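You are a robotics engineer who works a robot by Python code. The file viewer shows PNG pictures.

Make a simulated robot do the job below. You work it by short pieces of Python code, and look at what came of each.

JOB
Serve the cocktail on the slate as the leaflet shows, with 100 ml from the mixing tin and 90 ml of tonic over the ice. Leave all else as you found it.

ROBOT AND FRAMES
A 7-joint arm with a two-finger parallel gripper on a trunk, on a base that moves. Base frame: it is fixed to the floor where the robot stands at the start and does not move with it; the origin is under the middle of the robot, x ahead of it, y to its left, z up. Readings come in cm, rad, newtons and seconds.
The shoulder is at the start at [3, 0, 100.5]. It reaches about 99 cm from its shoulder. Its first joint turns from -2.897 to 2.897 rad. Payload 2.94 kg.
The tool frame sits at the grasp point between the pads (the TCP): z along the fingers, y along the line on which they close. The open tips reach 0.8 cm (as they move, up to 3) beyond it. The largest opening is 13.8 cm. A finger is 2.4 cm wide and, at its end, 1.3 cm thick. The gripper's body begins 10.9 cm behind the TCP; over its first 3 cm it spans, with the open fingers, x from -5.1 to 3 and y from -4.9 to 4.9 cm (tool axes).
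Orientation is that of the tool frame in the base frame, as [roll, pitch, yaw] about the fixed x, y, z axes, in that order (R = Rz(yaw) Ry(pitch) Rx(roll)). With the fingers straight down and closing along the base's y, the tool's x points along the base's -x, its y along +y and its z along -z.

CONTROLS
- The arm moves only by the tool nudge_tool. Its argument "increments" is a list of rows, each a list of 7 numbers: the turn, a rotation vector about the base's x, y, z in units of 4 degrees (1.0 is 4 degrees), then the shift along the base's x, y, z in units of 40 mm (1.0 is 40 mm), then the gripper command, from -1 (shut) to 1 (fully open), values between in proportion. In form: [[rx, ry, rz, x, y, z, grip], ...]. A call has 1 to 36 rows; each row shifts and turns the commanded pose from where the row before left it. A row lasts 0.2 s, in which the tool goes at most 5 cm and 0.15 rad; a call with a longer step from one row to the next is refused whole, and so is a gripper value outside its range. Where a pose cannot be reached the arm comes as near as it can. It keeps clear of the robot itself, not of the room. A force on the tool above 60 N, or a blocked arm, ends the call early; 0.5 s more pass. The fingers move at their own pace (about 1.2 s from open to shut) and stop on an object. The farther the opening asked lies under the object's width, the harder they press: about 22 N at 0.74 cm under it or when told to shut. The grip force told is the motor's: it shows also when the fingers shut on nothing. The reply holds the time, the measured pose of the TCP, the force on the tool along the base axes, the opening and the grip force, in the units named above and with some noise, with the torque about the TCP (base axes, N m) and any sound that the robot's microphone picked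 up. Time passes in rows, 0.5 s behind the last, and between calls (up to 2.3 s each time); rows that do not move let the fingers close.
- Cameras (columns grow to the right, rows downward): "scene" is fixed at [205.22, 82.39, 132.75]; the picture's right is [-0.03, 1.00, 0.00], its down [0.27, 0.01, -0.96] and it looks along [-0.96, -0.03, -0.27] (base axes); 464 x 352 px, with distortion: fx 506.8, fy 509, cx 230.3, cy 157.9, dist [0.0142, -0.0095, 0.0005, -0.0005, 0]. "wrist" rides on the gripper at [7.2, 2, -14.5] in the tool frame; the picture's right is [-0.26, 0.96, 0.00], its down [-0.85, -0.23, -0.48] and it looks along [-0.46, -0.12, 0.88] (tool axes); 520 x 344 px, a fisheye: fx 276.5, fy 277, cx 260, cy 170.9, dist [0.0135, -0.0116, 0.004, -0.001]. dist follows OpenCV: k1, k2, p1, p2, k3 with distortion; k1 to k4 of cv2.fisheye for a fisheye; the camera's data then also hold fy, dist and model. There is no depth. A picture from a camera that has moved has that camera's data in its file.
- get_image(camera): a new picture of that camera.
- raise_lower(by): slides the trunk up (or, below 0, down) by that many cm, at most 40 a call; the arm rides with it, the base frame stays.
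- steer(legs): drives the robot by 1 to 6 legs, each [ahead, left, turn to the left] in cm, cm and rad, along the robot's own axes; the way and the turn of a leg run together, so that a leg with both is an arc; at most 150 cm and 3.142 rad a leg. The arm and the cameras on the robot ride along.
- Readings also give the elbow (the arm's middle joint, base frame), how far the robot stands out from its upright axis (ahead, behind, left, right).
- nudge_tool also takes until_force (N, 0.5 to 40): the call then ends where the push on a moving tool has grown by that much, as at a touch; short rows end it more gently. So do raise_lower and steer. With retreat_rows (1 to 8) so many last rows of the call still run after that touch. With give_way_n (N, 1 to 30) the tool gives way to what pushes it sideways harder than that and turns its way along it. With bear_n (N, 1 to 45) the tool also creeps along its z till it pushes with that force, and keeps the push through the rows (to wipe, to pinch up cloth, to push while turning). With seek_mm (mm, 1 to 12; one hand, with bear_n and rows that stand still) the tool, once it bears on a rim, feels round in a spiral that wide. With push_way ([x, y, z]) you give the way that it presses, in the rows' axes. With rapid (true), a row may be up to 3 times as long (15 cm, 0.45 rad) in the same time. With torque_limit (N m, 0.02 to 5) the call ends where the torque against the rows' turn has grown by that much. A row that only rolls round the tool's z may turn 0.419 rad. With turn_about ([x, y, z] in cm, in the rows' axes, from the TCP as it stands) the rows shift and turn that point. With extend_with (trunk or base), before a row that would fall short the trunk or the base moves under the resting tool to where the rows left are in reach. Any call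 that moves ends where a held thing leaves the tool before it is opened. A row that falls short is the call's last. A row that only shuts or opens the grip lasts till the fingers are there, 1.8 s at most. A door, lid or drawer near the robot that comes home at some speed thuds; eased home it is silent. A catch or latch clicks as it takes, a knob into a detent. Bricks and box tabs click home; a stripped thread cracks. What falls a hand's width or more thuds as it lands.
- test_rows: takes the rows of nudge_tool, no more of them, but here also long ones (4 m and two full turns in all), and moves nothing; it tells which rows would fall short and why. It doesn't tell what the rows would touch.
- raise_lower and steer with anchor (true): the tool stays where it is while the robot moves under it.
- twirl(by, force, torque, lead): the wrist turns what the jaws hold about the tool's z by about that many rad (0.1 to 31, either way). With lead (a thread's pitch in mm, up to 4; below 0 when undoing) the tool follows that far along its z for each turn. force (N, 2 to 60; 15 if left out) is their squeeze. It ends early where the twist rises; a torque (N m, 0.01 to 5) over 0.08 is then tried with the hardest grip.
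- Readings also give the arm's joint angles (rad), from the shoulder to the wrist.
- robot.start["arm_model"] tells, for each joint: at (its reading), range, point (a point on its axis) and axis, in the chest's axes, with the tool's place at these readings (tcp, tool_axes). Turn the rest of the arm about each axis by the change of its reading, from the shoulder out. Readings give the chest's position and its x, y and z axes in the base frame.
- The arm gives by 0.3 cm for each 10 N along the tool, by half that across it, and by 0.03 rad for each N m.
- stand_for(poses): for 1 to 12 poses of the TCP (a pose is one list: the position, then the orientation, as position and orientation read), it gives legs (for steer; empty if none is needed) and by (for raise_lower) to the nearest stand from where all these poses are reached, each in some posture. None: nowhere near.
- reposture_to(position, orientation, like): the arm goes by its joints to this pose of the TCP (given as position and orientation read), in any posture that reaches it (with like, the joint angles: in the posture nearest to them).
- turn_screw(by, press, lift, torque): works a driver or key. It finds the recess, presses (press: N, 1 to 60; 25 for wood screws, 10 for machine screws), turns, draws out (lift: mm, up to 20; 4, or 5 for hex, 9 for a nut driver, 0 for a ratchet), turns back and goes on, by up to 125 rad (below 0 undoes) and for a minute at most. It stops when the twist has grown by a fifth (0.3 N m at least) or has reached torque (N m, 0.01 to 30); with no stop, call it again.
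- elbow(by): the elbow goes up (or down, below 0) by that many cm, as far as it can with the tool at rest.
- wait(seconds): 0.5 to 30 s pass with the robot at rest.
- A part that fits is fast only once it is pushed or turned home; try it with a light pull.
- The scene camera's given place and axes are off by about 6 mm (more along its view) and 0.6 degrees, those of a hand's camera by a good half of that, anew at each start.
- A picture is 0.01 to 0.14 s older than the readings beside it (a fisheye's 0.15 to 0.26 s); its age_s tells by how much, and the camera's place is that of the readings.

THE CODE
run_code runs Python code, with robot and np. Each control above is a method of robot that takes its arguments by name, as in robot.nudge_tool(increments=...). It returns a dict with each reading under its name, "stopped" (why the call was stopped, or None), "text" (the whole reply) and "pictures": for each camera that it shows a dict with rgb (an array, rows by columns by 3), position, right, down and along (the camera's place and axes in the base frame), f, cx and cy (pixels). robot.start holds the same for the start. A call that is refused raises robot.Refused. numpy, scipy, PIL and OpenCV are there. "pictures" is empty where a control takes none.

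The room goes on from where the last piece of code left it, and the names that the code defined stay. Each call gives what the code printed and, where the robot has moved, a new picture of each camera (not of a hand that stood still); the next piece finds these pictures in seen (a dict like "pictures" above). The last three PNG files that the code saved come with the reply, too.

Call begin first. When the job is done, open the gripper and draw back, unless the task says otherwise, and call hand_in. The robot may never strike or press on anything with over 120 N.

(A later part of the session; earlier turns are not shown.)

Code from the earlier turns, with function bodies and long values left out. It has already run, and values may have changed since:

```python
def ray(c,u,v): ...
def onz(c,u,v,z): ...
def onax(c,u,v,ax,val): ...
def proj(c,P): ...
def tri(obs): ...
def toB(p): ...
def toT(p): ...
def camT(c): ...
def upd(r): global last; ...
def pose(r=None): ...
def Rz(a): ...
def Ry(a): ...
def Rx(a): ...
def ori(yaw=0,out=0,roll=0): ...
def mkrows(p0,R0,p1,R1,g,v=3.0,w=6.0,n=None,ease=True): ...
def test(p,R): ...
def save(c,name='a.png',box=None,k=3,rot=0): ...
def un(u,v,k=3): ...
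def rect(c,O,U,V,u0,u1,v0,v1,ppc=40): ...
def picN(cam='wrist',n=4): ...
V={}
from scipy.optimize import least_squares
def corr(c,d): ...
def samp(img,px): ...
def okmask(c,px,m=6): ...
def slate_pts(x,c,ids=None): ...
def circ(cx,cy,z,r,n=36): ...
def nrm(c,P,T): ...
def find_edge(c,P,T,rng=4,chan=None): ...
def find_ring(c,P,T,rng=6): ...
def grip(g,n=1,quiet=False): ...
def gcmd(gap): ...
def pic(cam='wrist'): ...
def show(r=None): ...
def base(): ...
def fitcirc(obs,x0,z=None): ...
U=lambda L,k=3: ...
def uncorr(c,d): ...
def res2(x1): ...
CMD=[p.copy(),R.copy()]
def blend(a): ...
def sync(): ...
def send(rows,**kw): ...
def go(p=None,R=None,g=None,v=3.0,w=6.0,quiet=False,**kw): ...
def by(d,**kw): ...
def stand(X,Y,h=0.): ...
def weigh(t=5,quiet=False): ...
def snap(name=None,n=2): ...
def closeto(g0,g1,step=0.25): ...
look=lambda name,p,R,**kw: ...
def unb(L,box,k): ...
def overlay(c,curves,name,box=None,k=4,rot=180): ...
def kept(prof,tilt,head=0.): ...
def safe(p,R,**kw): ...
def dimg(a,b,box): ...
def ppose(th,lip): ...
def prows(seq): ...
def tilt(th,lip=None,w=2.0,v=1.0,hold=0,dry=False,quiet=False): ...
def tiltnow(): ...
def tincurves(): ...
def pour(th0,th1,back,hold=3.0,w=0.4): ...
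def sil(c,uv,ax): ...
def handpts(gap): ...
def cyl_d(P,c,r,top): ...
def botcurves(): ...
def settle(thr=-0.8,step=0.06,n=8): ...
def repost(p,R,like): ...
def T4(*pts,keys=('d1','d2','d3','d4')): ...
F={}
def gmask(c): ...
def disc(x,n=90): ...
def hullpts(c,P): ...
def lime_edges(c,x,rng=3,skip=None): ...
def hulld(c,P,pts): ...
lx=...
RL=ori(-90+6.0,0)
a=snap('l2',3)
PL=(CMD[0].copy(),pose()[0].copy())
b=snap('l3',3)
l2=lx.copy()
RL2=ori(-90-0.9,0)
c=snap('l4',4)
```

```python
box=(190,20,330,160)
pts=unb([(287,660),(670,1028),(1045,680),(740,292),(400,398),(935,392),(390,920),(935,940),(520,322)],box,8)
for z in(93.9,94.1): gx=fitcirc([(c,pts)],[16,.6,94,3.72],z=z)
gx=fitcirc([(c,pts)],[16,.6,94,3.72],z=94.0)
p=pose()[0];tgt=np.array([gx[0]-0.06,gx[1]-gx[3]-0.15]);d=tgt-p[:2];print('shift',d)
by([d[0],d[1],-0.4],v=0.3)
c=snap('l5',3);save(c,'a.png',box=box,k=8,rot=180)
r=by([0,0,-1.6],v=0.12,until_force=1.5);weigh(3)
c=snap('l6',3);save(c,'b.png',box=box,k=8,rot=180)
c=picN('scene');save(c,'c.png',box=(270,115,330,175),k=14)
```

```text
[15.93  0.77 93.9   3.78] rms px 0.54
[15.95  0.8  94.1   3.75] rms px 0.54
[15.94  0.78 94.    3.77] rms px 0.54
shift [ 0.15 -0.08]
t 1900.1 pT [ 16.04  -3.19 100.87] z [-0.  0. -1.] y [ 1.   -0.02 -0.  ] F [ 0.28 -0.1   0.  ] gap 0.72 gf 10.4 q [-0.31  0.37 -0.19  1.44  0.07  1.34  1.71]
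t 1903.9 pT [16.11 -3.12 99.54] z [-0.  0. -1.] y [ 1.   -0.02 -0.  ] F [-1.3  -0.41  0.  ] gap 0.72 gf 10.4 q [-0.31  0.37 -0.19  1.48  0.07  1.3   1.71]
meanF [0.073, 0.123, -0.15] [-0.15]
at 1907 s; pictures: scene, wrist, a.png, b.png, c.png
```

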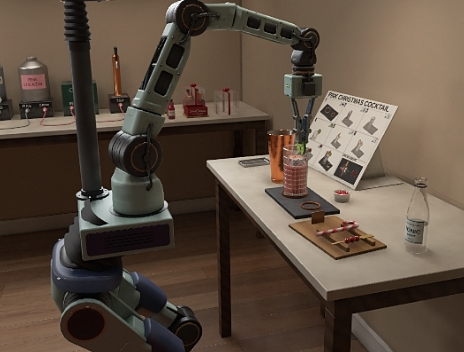

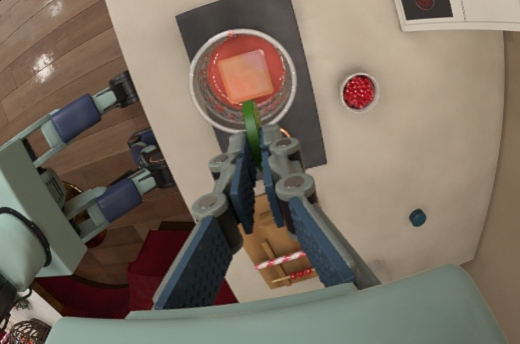

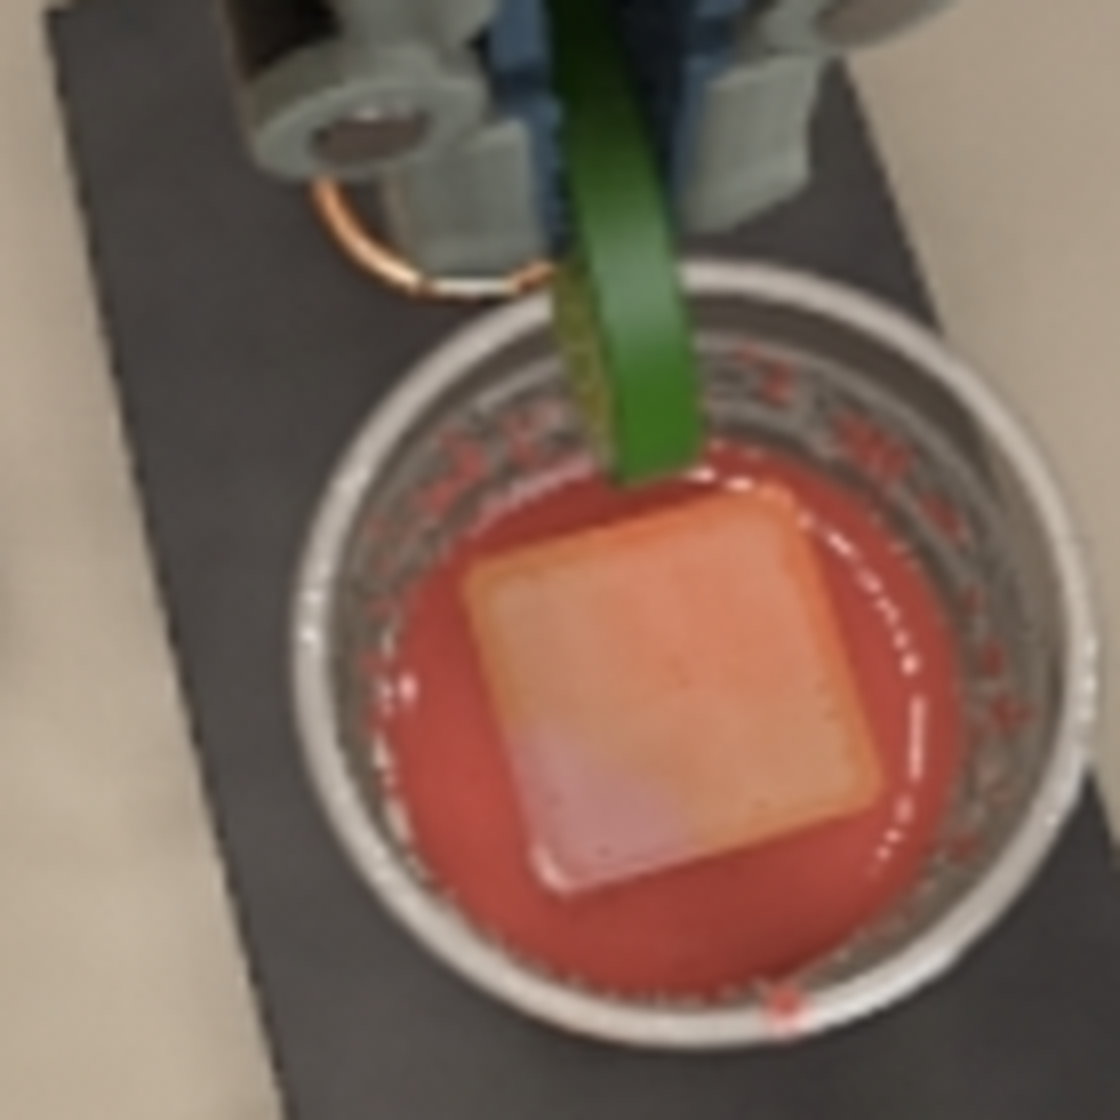

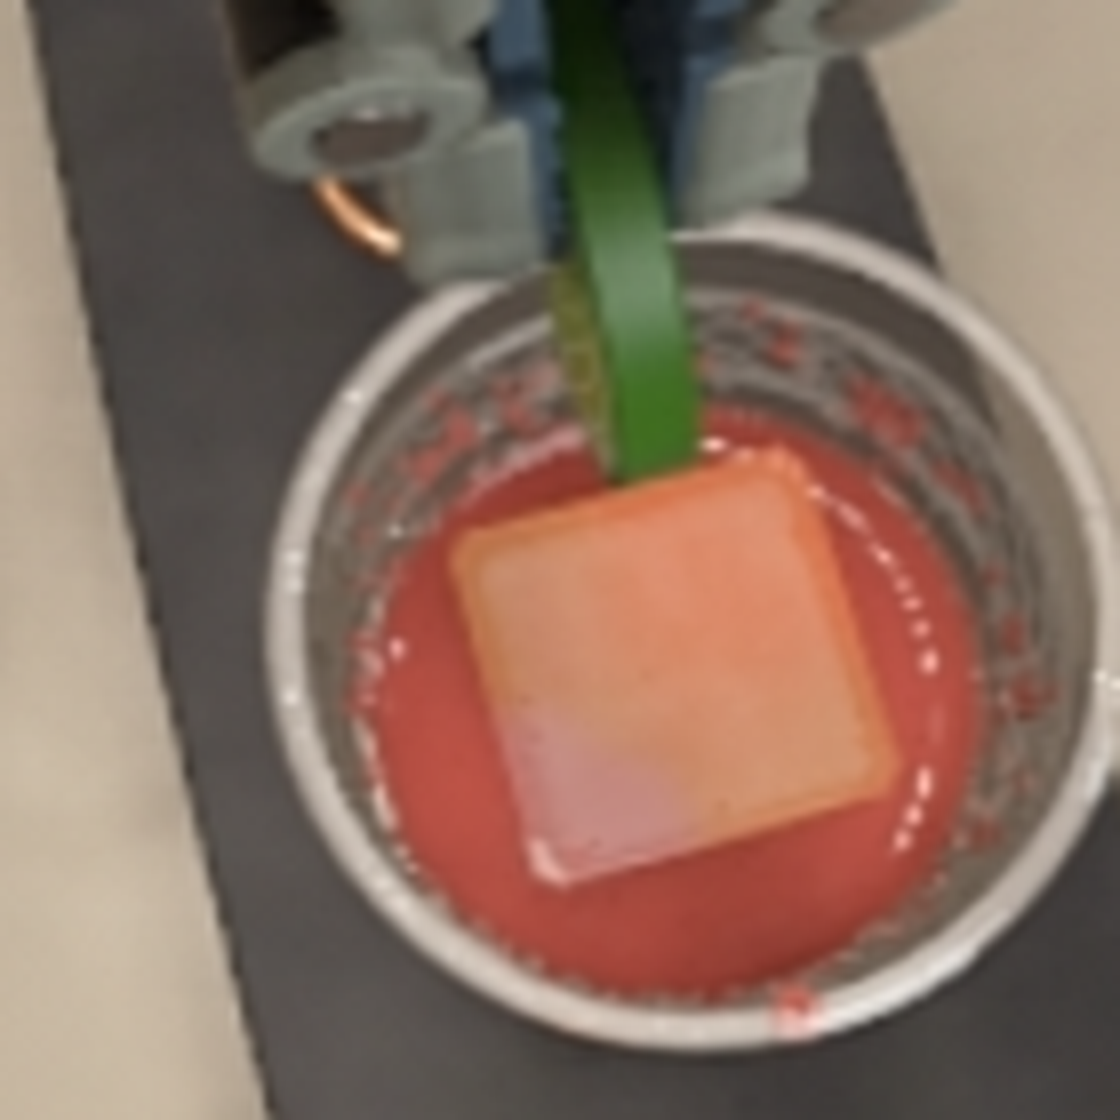

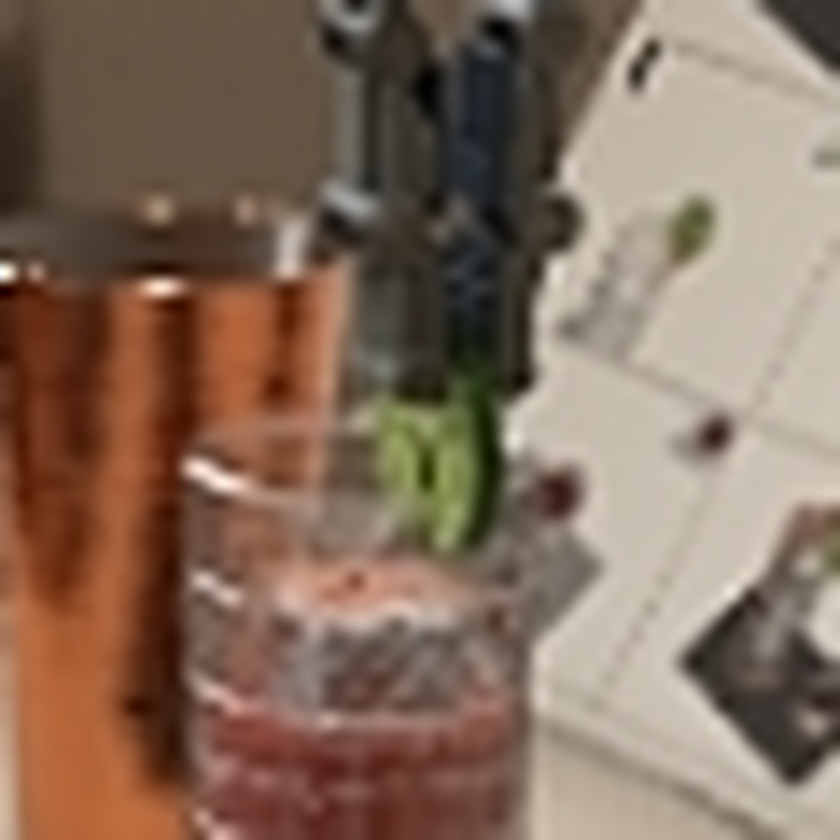

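```python
by([-0.15,0,-0.2],v=0.1)
r=by([0,0,-1.7],v=0.08,until_force=1.5);weigh(3)
c=snap('l7',3);save(c,'b.png',box=(190,20,330,160),k=8,rot=180)
```

```text
t 1908.5 pT [16.01 -3.22 99.12] z [-0.  0. -1.] y [ 1.   -0.02 -0.  ] F [-0.41 -0.92  0.3 ] gap 0.72 gf 10.6 q [-0.31  0.37 -0.19  1.49  0.07  1.29  1.71]
t 1912.4 pT [15.78 -3.24 98.04] z [-0.  0. -1.] y [ 1.   -0.02 -0.  ] F [0.98 0.09 0.2 ] gap 0.72 gf 10.6 q [-0.31  0.37 -0.19  1.51  0.07  1.26  1.71]
   >> stopped in row 17: the force on the tool changed by as much as was asked; the commanded pose now lies on the row's line, as far along as the tool got
meanF [0.034, -0.149, 0.06] [0.06]
at 1916 s; pictures: scene, wrist, b.png
```

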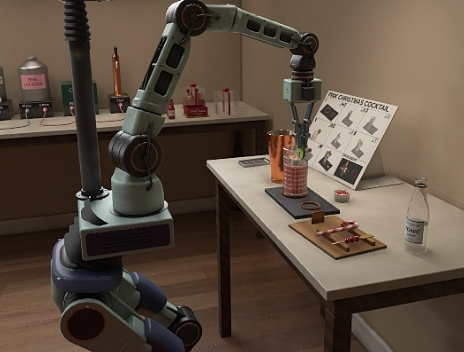

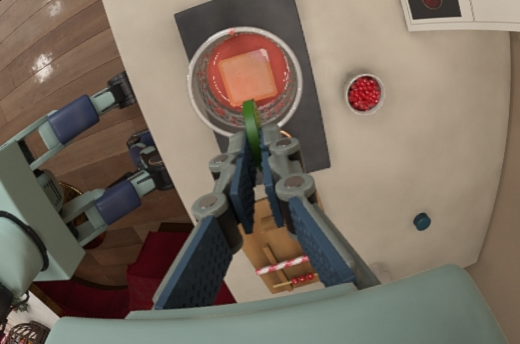

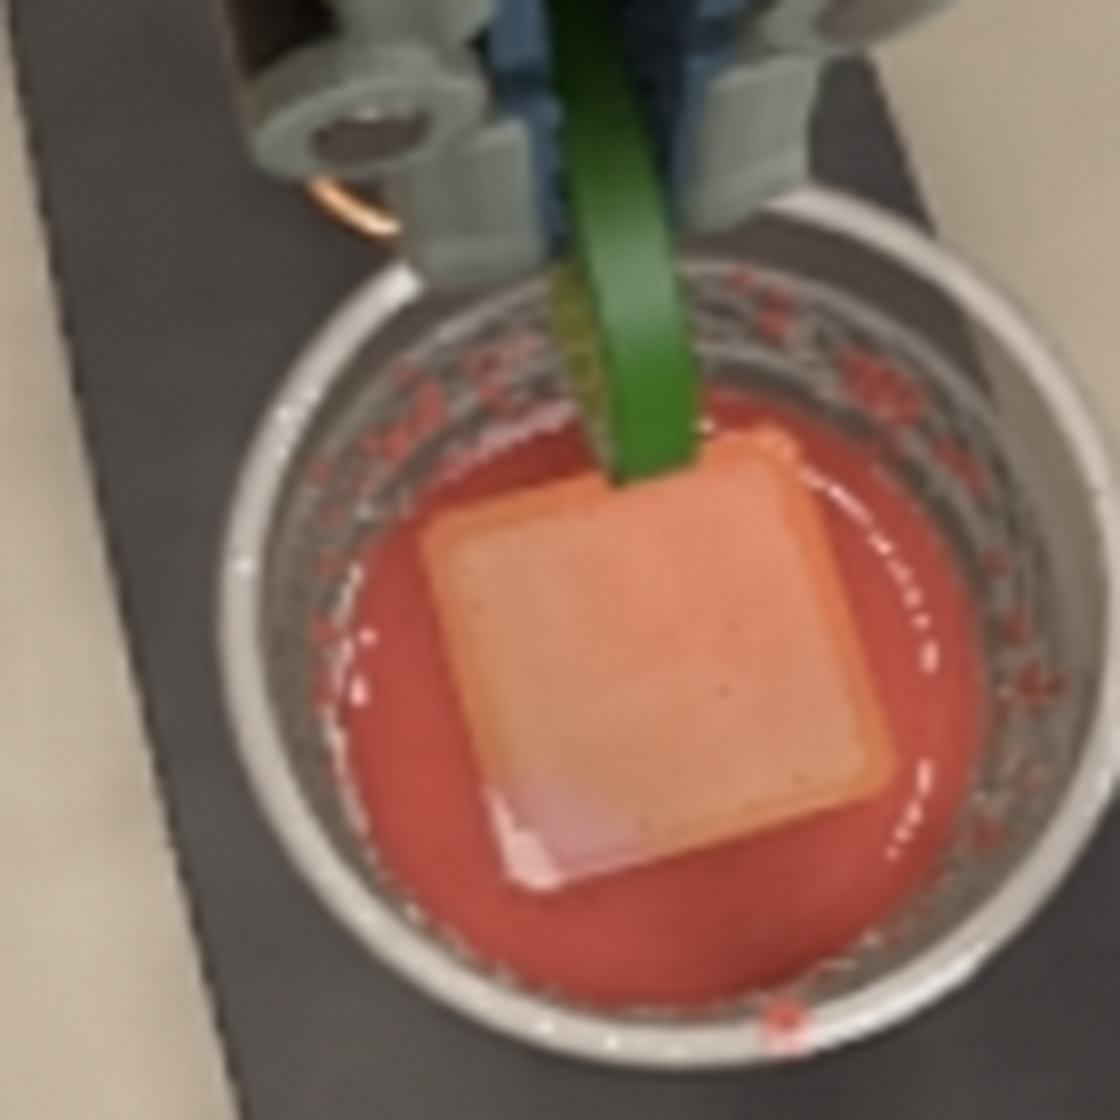

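```python
grip(gcmd(1.15),2);grip(gcmd(2.6))
by([0,0,3.5],v=0.6)
c=snap('l8',3);save(c,'a.png',box=(180,20,330,170),k=7,rot=180)
by([0,0,3],v=1.5)
go([8,-3,104],ori(0,20),g=1.0,w=7)
c=snap('l9',3);save(c,'b.png',rot=180)
```

```text
t 1916.7 pT [15.8  -3.22 98.04] z [ 0.  0. -1.] y [ 1.   -0.02  0.  ] F [-0.6  -0.22  0.6 ] gap 1.17 gf 0.1 q [-0.31  0.38 -0.19  1.51  0.07  1.26  1.71]
   >> mean force: [0.08, 0.24, 0.02]
t 1917.3 pT [15.8  -3.22 98.04] z [ 0.  0. -1.] y [ 1.   -0.02  0.  ] F [-0.34  0.86 -0.7 ] gap 2.56 gf 0.2 q [-0.31  0.38 -0.19  1.51  0.07  1.26  1.71]
   >> mean force: [-0.04, -0.01, 0.07]
t 1919.3 pT [ 15.87  -3.23 101.52] z [ 0.  0. -1.] y [ 1.   -0.02  0.  ] F [ 0.06 -0.13  0.2 ] gap 2.56 gf 0.0 q [-0.31  0.36 -0.19  1.44  0.07  1.35  1.71]
t 1921.0 pT [ 15.79  -3.12 104.61] z [ 0.  0. -1.] y [ 1.   -0.02  0.  ] F [-0.92 -0.85 -0.3 ] gap 2.56 gf 0.1 q [-0.31  0.35 -0.19  1.36  0.07  1.44  1.71]
t 1924.7 pT [  8.15  -2.81 103.97] z [ 0.35  0.   -0.94] y [-0.01  1.   -0.  ] F [ 0.22  0.03 -0.1 ] gap 13.76 gf 0.1 q [-0.35 -0.11 -0.07  1.99 -0.13  0.93  0.33]
at 1925 s; pictures: scene, wrist, a.png, b.png
```

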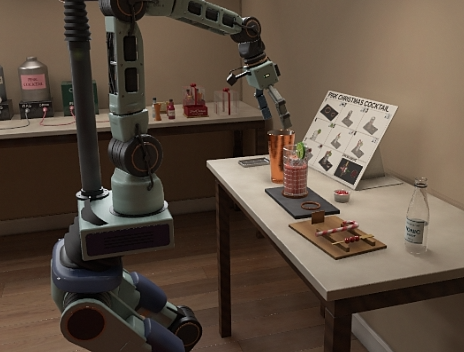

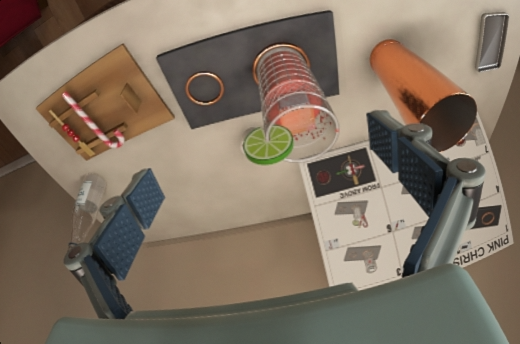

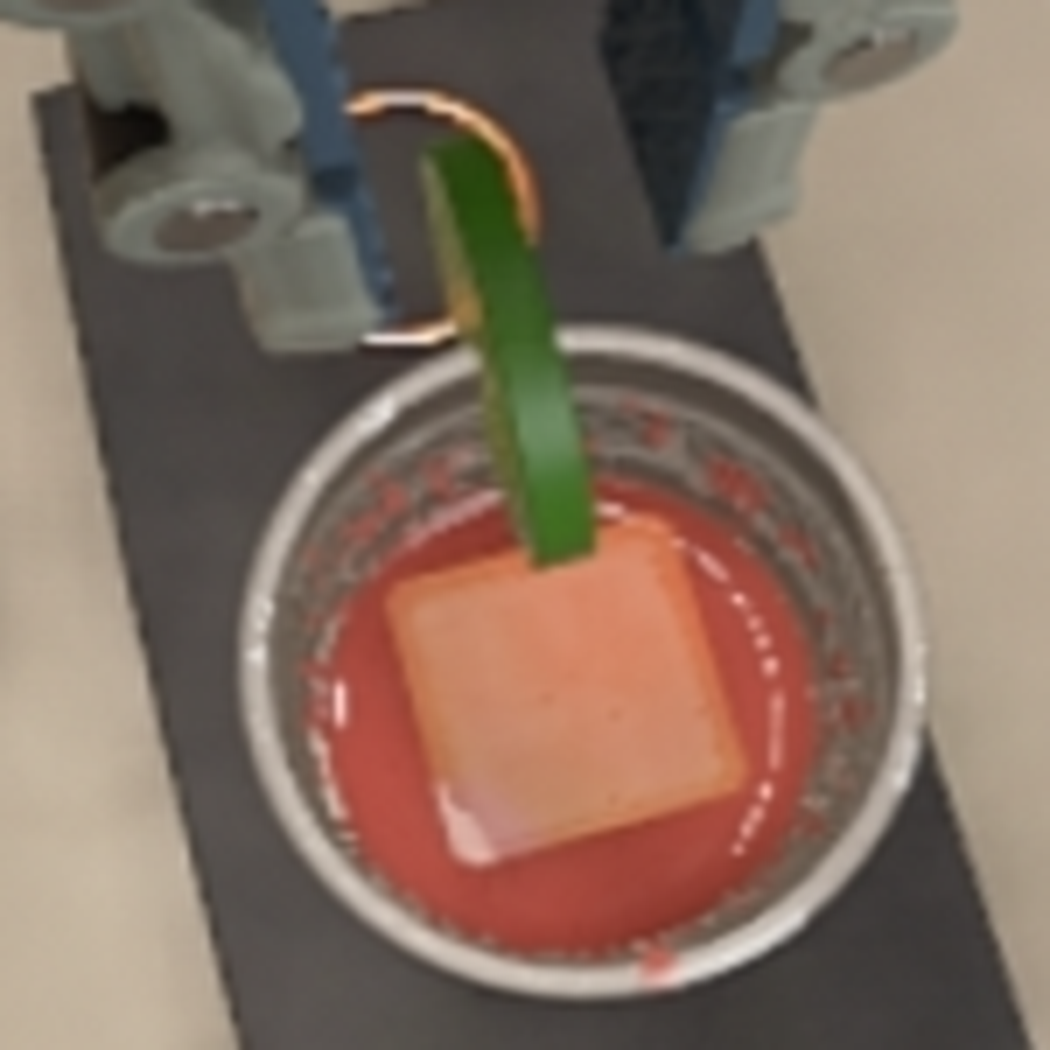

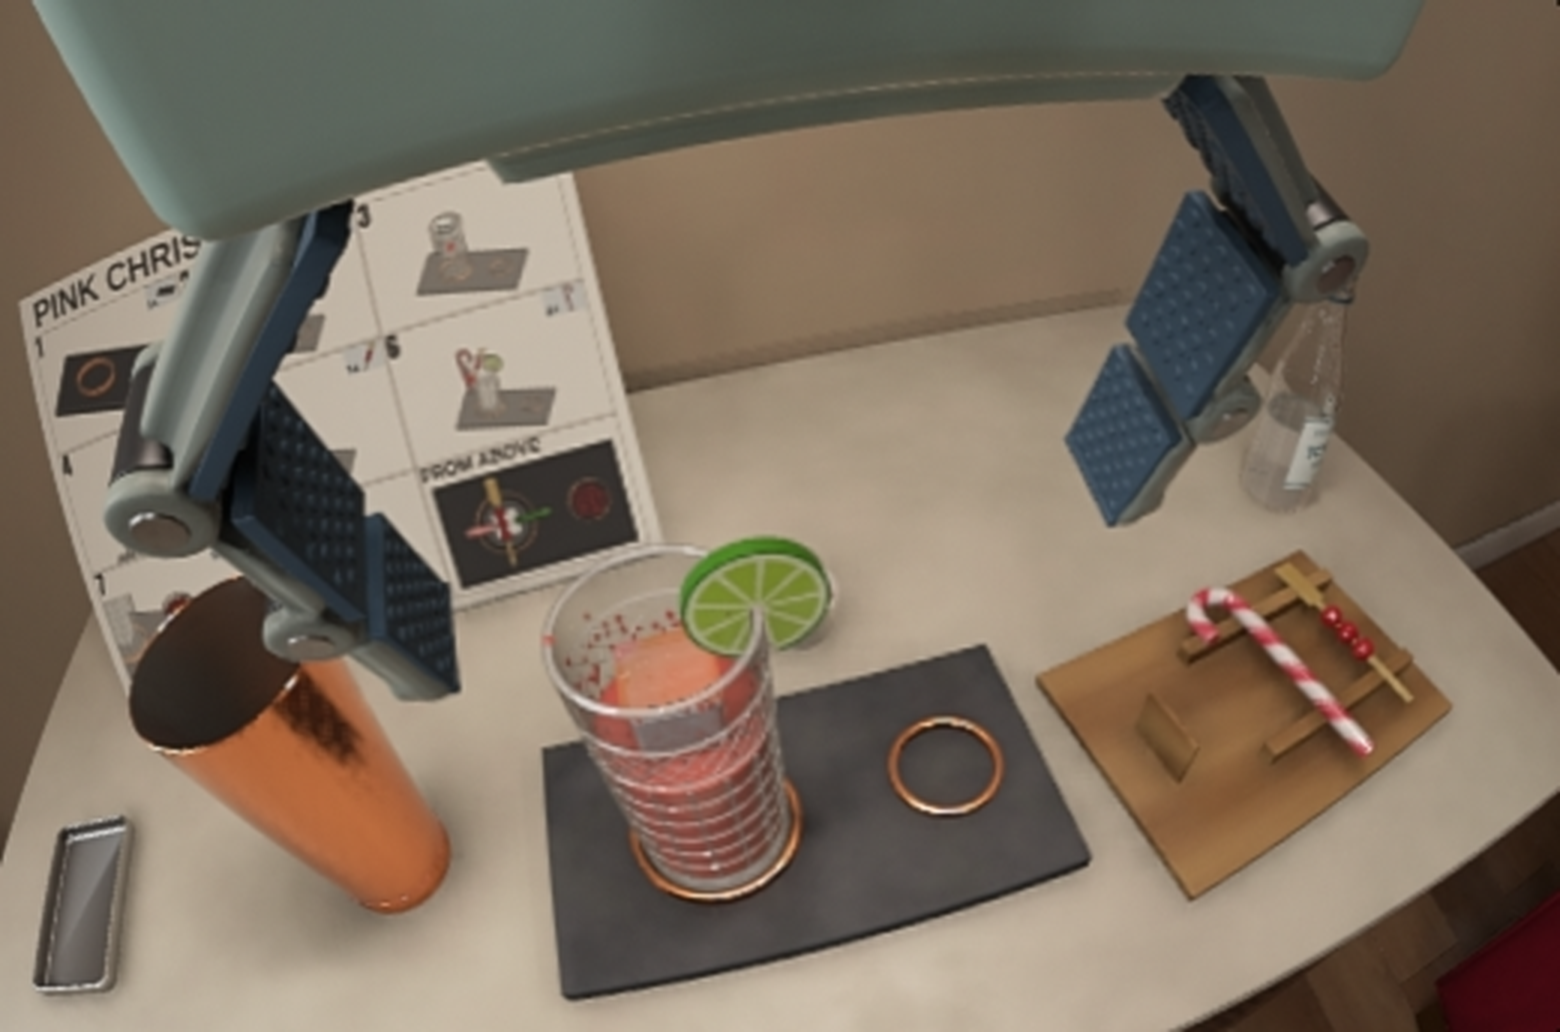

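```python
for n,pts in dict(railB_Rb=[(1060,541),None,(1024,912),(612,398)],railB_Rf=[(1070,563),None,(1000,922),(590,403)],railF_Lf=[(830,898),(960,756),(637,653),(910,603)],railF_Lb=[(822,875),(943,746),(658,646),(889,612)]).items():
    print(n,T4(*pts))
u=np.array([np.cos(np.radians(6.4)),np.sin(np.radians(6.4)),0]);w=np.array([-u[1],u[0],0])
O=F['b2'].copy()
def bf(p): return np.array([(p-O)@u,(p-O)@w,p[2]])
for n in F: print(n,bf(F[n]))
print('rail back edge',[bf(onz(V['d3'],*un(*q),79.95)) for q in((977,808),(998,850),(920,697))],'front',[bf(onz(V['d3'],*un(*q),79.95)) for q in((952,820),(972,862))])
RP=ori(6.4,0)
pe=O+u*6.18
go([16,-25,104],RP,g=gcmd(3.5),v=3)
go([*(pe+u*0.2)[:2],88],RP,v=2)
c=snap('k1',3);save(c,'a.png',box=(170,10,350,200),k=6,rot=180)
```

```text
railB_Rb (array([ 18.92, -38.86,  80.67]), [0.25, 0.38, 0.62])
railB_Rf (array([ 18.87, -39.31,  79.64]), [0.38, 0.23, 0.5])
railF_Lf (array([  9.55, -27.15,  79.83]), [0.04, 0.1, 0.13, 0.15])
railF_Lb (array([ 10.36, -27.04,  79.75]), [0.05, 0.0, 0.08, 0.12])
b1 [ 1.43 -0.02 80.13]
b2 [ 0.    0.   80.15]
b3 [-1.46  0.01 80.17]
tip [-5.78 -0.01 80.15]
pL [ 6.17  0.65 80.1 ]
pR [ 6.18 -0.67 80.15]
pL0 [ 2.84  0.68 80.18]
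pR0 [ 2.86 -0.66 80.18]
clong [-6.72  5.54 80.51]
cshort [ 3.79  8.56 80.56]
ctop [ 6.33  6.69 80.85]
finF [-1.67 14.84 82.24]
finB [ 1.97 14.95 81.98]
bFL [-7.46 17.95 78.66]
bBL [ 7.49 17.94 78.63]
bBR [ 7.48 -4.04 78.77]
rail back edge [array([ 4.86,  0.73, 79.95]), array([ 4.9 , -0.82, 79.95]), array([ 4.71,  4.9 , 79.95])] front [array([ 3.94,  0.71, 79.95]), array([ 3.96, -0.81, 79.95])]
t 1927.6 pT [ 16.08 -24.92 103.83] z [ 0. -0. -1.] y [-0.12  0.99 -0.  ] F [-0.19  0.06  0.5 ] gap 3.49 gf 0.1 q [ 0.03  0.39 -0.32  1.33  0.12  1.44 -0.46]
t 1930.4 pT [ 20.57 -36.03  87.86] z [ 0. -0. -1.] y [-0.12  0.99 -0.  ] F [-0.13 -0.38 -0.9 ] gap 3.49 gf 0.1 q [ 0.22  0.73 -0.32  1.26  0.23  1.19 -0.67]
at 1931 s; pictures: scene, wrist, a.png
```

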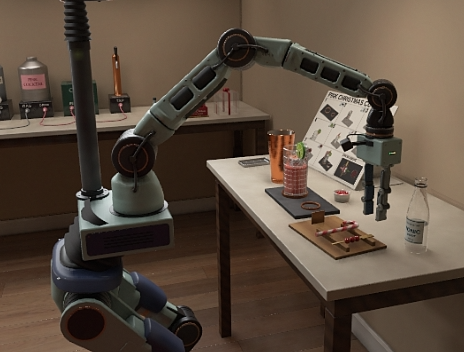

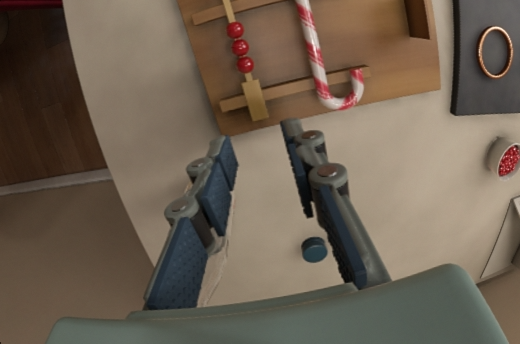

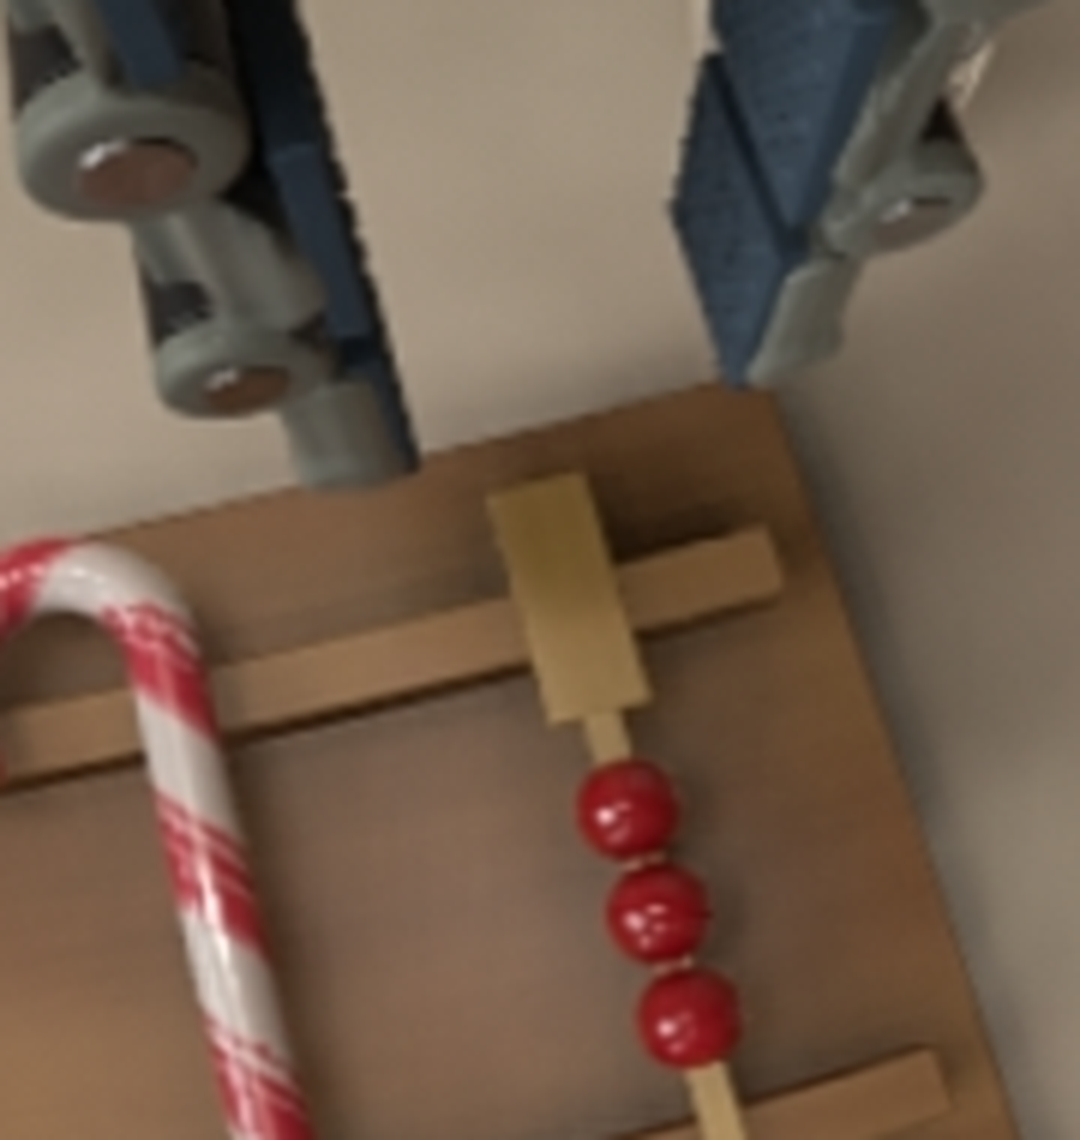

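```python
box=(170,10,350,200)
q=[onz(c,*p,80.15) for p in unb([(489,494),(583,472),(552,726),(650,701)],box,6)];print([bf(p) for p in q])
print([bf(onz(c,*p,79.85)) for p in unb([(510,594),(622,566)],box,6)])
pe=(q[0]+q[1])/2
grip(gcmd(2.6))
go([*(pe+u*0.12)[:2],84.0],RP,v=1)
r=go([*(pe+u*0.12)[:2],82.55],RP,v=0.15,until_force=2)
c=snap('k2',3);save(c,'a.png',box=(190,20,330,180),k=7,rot=180)
```

```text
[array([ 6.18,  0.54, 80.15]), array([ 6.16, -0.81, 80.15]), array([ 2.8 ,  0.54, 80.15]), array([ 2.79, -0.8 , 80.15])]
[array([ 4.79,  0.6 , 79.85]), array([ 4.78, -1.  , 79.85])]
t 1931.4 pT [ 20.57 -36.01  87.87] z [ 0. -0. -1.] y [-0.11  0.99 -0.  ] F [-0.98  0.22 -0.3 ] gap 2.55 gf 0.1 q [ 0.22  0.73 -0.32  1.26  0.23  1.18 -0.66]
   >> mean force: [-0.06, 0.03, 0.09]
t 1933.1 pT [ 20.55 -35.98  83.96] z [ 0. -0. -1.] y [-0.11  0.99 -0.  ] F [ 0.1  0.6 -0.1] gap 2.55 gf 0.1 q [ 0.23  0.77 -0.31  1.31  0.24  1.1  -0.67]
t 1935.6 pT [ 20.69 -35.91  82.58] z [ 0. -0. -1.] y [-0.11  0.99 -0.  ] F [ 0.89  0.12 -0.1 ] gap 2.55 gf 0.0 q [ 0.23  0.79 -0.3   1.32  0.24  1.07 -0.67]
at 1936 s; pictures: scene, wrist, a.png
```

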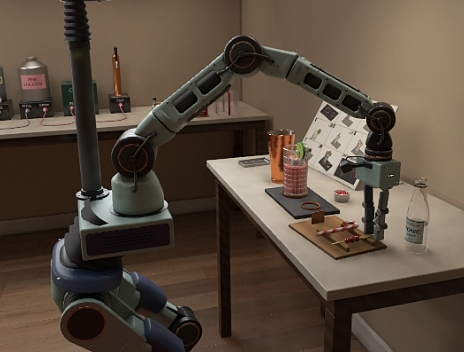

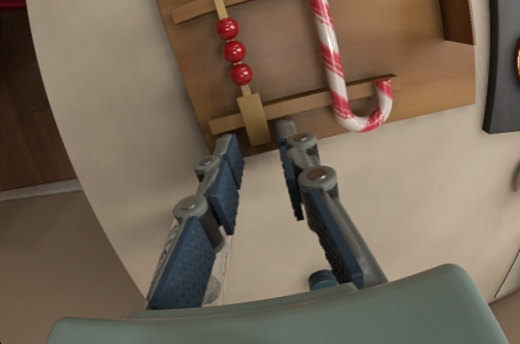

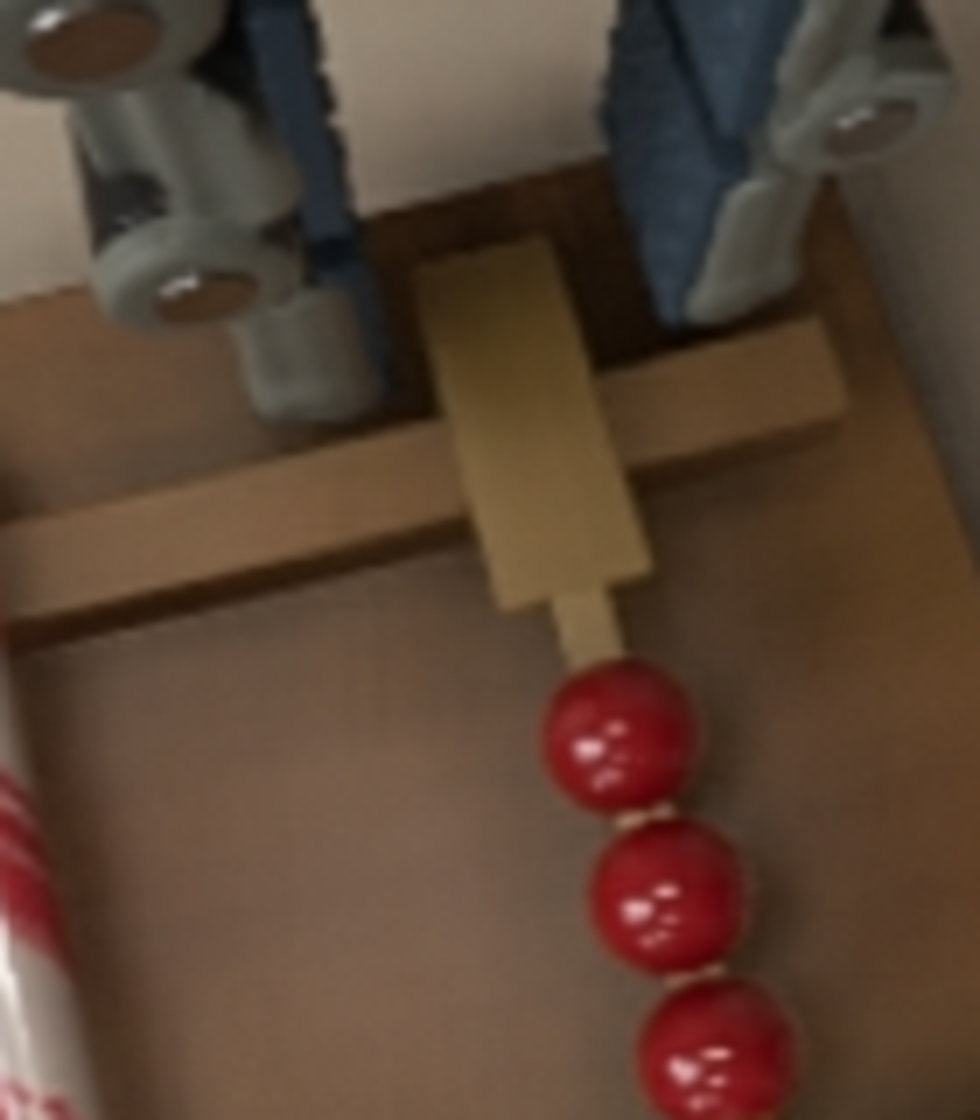

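```python
by([0,0.1,-0.05])
grip(gcmd(1.8));grip(gcmd(0.85),2);weigh(1)
a=snap('k3',3);PK=(CMD[0].copy(),pose()[0].copy());print(PK)
by([0,0,1.0],v=0.2)
b=snap('k4',3)
save(a,'a.png',box=(190,0,330,180),k=6,rot=180);save(b,'b.png',box=(190,0,330,180),k=6,rot=180)
c=picN('scene');save(c,'c.png',box=(320,205,400,265),k=12)
```

```text
t 1936.4 pT [ 20.67 -35.91  82.6 ] z [ 0. -0. -1.] y [-0.11  0.99 -0.  ] F [ 0.7  -0.13 -0.2 ] gap 2.55 gf 0.0 q [ 0.23  0.79 -0.3   1.32  0.24  1.07 -0.67]
t 1937.0 pT [ 20.69 -35.84  82.53] z [ 0. -0. -1.] y [-0.11  0.99 -0.  ] F [-0.31  0.63  0.1 ] gap 1.77 gf 0.0 q [ 0.23  0.79 -0.3   1.32  0.24  1.07 -0.67]
   >> mean force: [-0.07, 0.02, -0.03]
t 1938.1 pT [ 20.7  -35.81  82.56] z [ 0. -0. -1.] y [-0.11  0.99 -0.  ] F [ 0.09 -0.03  0.1 ] gap 1.4 gf 13.8 q [ 0.23  0.79 -0.3   1.32  0.24  1.07 -0.67]
   >> mean force: [0.16, -0.2, 0.02]
meanF [-0.085, 0.06, -0.09] [-0.09]
(array([ 20.67, -35.87,  82.54]), array([ 20.7 , -35.81,  82.55]))
t 1941.2 pT [ 20.74 -35.9   83.54] z [ 0. -0. -1.] y [-0.11  0.99 -0.  ] F [-0.06  0.13  0.3 ] gap 1.4 gf 13.5 q [ 0.23  0.77 -0.3   1.31  0.24  1.09 -0.67]
at 1942 s; pictures: scene, wrist, a.png, b.png, c.png
```

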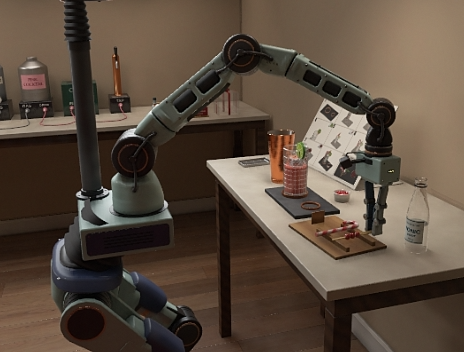

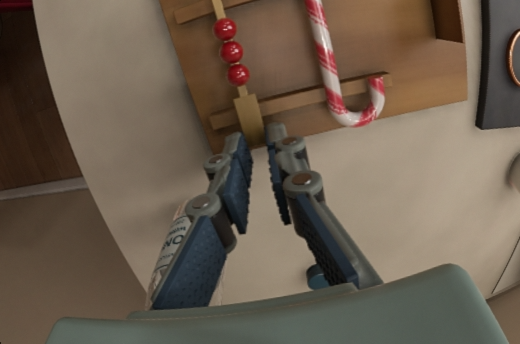

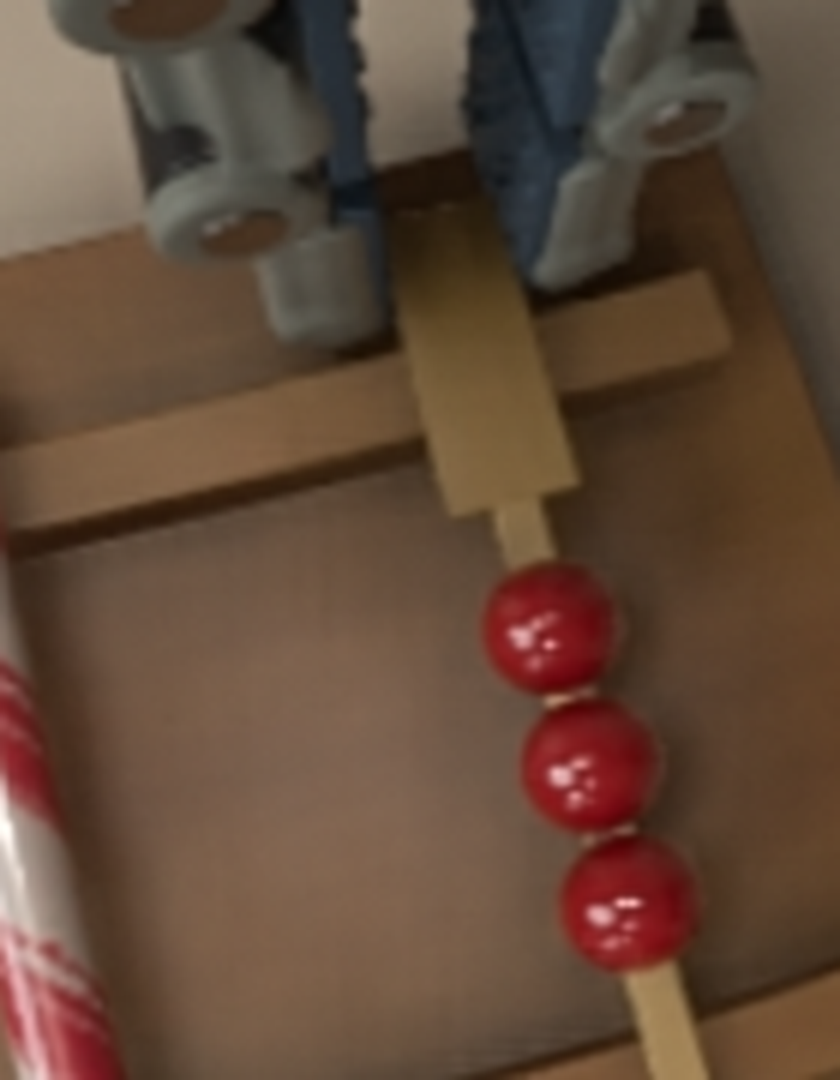

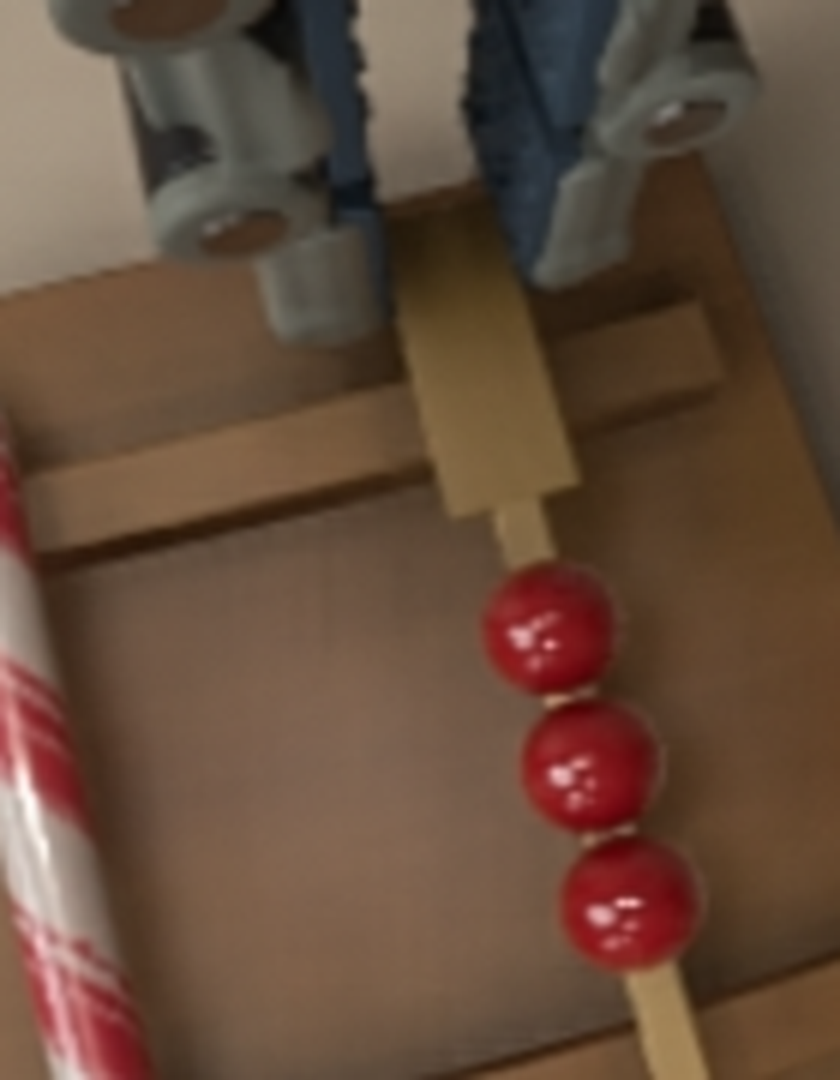

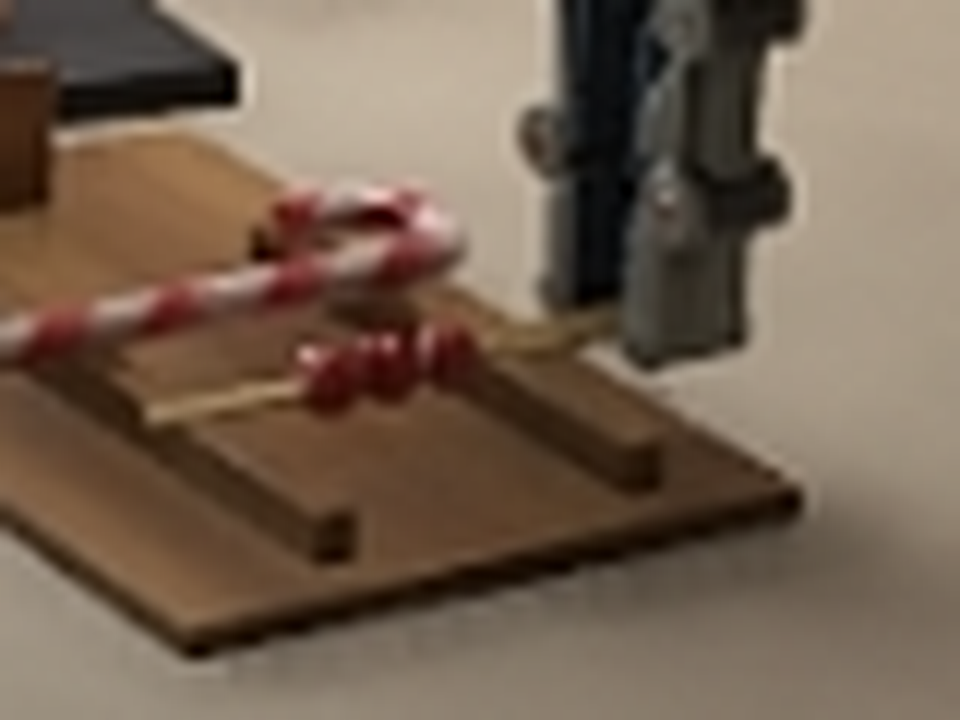

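```python
by([-1,2,8],v=1.5)
go([20,-28,104],v=2)
RP2=ori(-0.9,0)
go([22.28,1.2,104],RP2,v=2.5)
go([22.28,1.2,100.2],RP2,v=1)
c=snap('k5',3);save(c,'a.png',box=(170,0,340,180),k=6,rot=180)
print(CMD[0],pose()[0])
```

```text
t 1943.6 pT [ 19.71 -33.86  91.56] z [ 0. -0. -1.] y [-0.11  0.99 -0.  ] F [0.13 0.06 0.7 ] gap 1.4 gf 13.7 q [ 0.19  0.64 -0.32  1.3   0.2   1.23 -0.62]
t 1945.8 pT [ 19.86 -27.92 104.06] z [ 0. -0. -1.] y [-0.11  0.99 -0.  ] F [-0.13  0.25  0.5 ] gap 1.4 gf 13.8 q [ 0.11  0.54 -0.31  1.11  0.15  1.51 -0.49]
t 1949.1 pT [ 22.23   1.29 104.08] z [-0.01 -0.   -1.  ] y [ 0.02  1.   -0.  ] F [-0.   -0.32 -0.4 ] gap 1.4 gf 12.9 q [-0.37  0.6  -0.27  1.    0.15  1.56  0.16]
t 1950.6 pT [ 22.31   1.29 100.14] z [-0.01 -0.   -1.  ] y [ 0.02  1.   -0.  ] F [-0.44 -0.06 -0.4 ] gap 1.4 gf 13.1 q [-0.38  0.59 -0.26  1.12  0.15  1.45  0.16]
[ 22.29   1.22 100.19] [ 22.25   1.24 100.23]
at 1951 s; pictures: scene, wrist, a.png
```

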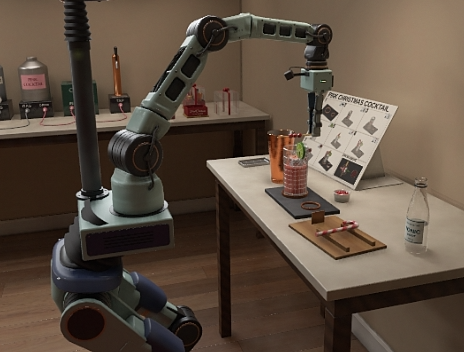

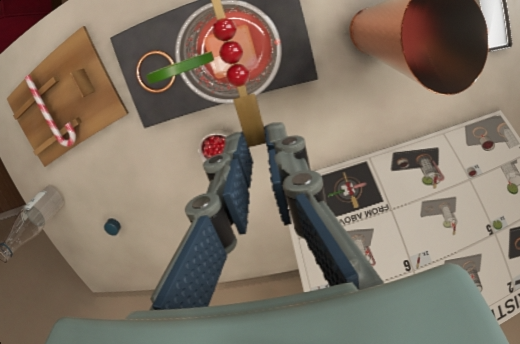

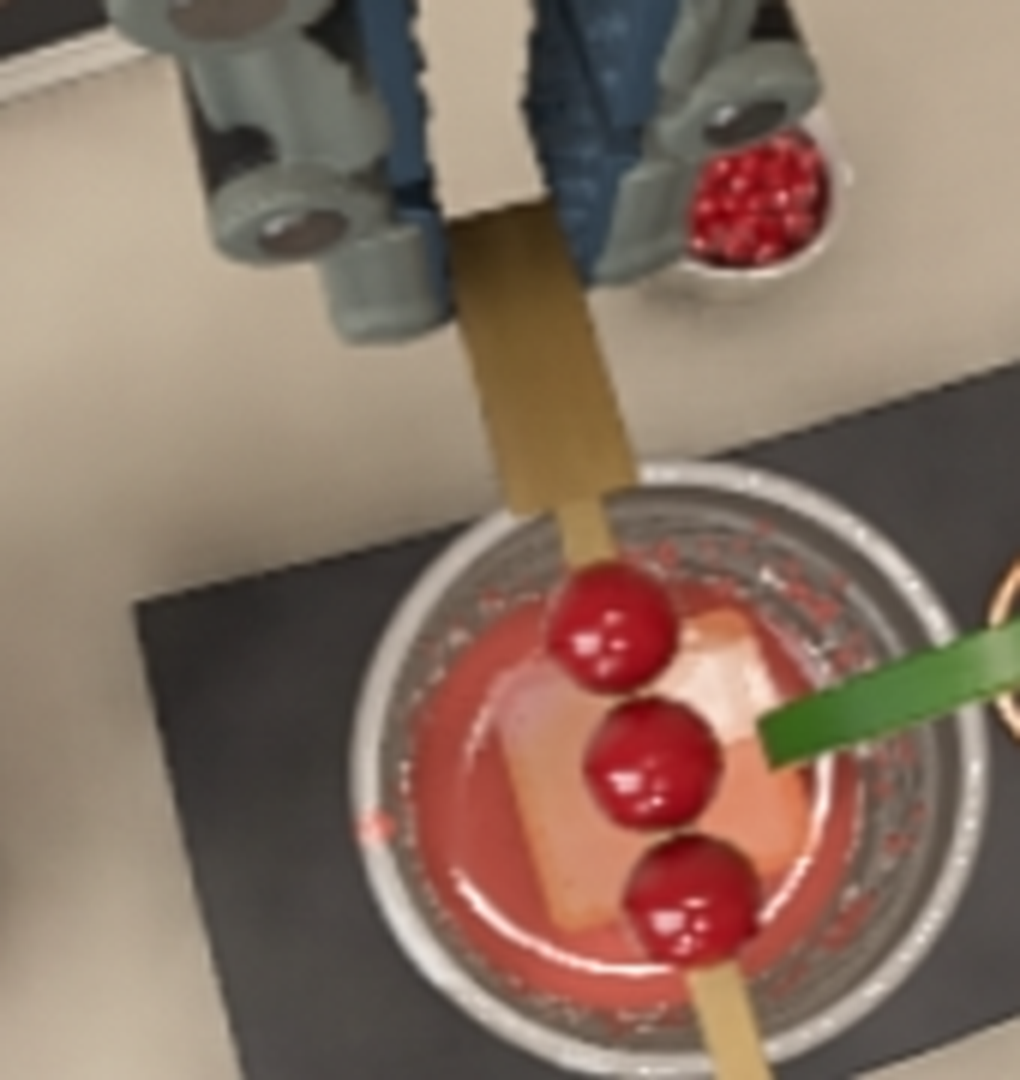

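```python
box=(170,0,340,180)
gx=fitcirc([(c,unb([(366,780),(680,470),(975,770),(660,1065),(440,575),(890,560),(440,980),(900,965)],box,6))],[16,.6,94,3.72],z=94.0)
p=pose()[0]
bs=[onz(c,*q,p[2]-2.45) for q in unb([(612,629),(652,764),(693,901)],box,6)];print(bs)
d=gx[:2]+[0,0.5]-bs[1][:2];print(d)
by([d[0],d[1],-2.6],v=0.5)
c=snap('k6',3);save(c,'a.png',box=(170,0,340,180),k=6,rot=180)
r=by([0,0,-1.2],v=0.06,until_force=1.5);weigh(2)
c=snap('k7',3);save(c,'b.png',box=(170,0,340,180),k=6,rot=180)
c=picN('scene');save(c,'c.png',box=(270,115,330,175),k=14)
```

```text
[15.86  0.48 94.    3.76] rms px 0.5
[array([17.25,  1.13, 97.78]), array([15.81,  1.16, 97.78]), array([14.37,  1.19, 97.78])]
[ 0.05 -0.18]
t 1953.0 pT [22.39  0.96 97.66] z [-0. -0. -1.] y [ 0.02  1.   -0.  ] F [ 0.03  0.41 -0.9 ] gap 1.4 gf 13.1 q [-0.38  0.61 -0.26  1.18  0.15  1.38  0.15]
t 1957.5 pT [22.43  0.98 96.65] z [-0.01 -0.   -1.  ] y [ 0.02  1.   -0.  ] F [-0.06  0.44  0.1 ] gap 1.4 gf 13.5 q [-0.38  0.61 -0.25  1.2   0.15  1.35  0.15]
   >> stopped in row 17: the force on the tool changed by as much as was asked; the commanded pose now lies on the row's line, as far along as the tool got
meanF [0.016, 0.079, 0.3] [0.3]
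at 1960 s; pictures: scene, wrist, a.png, b.png, c.png
```

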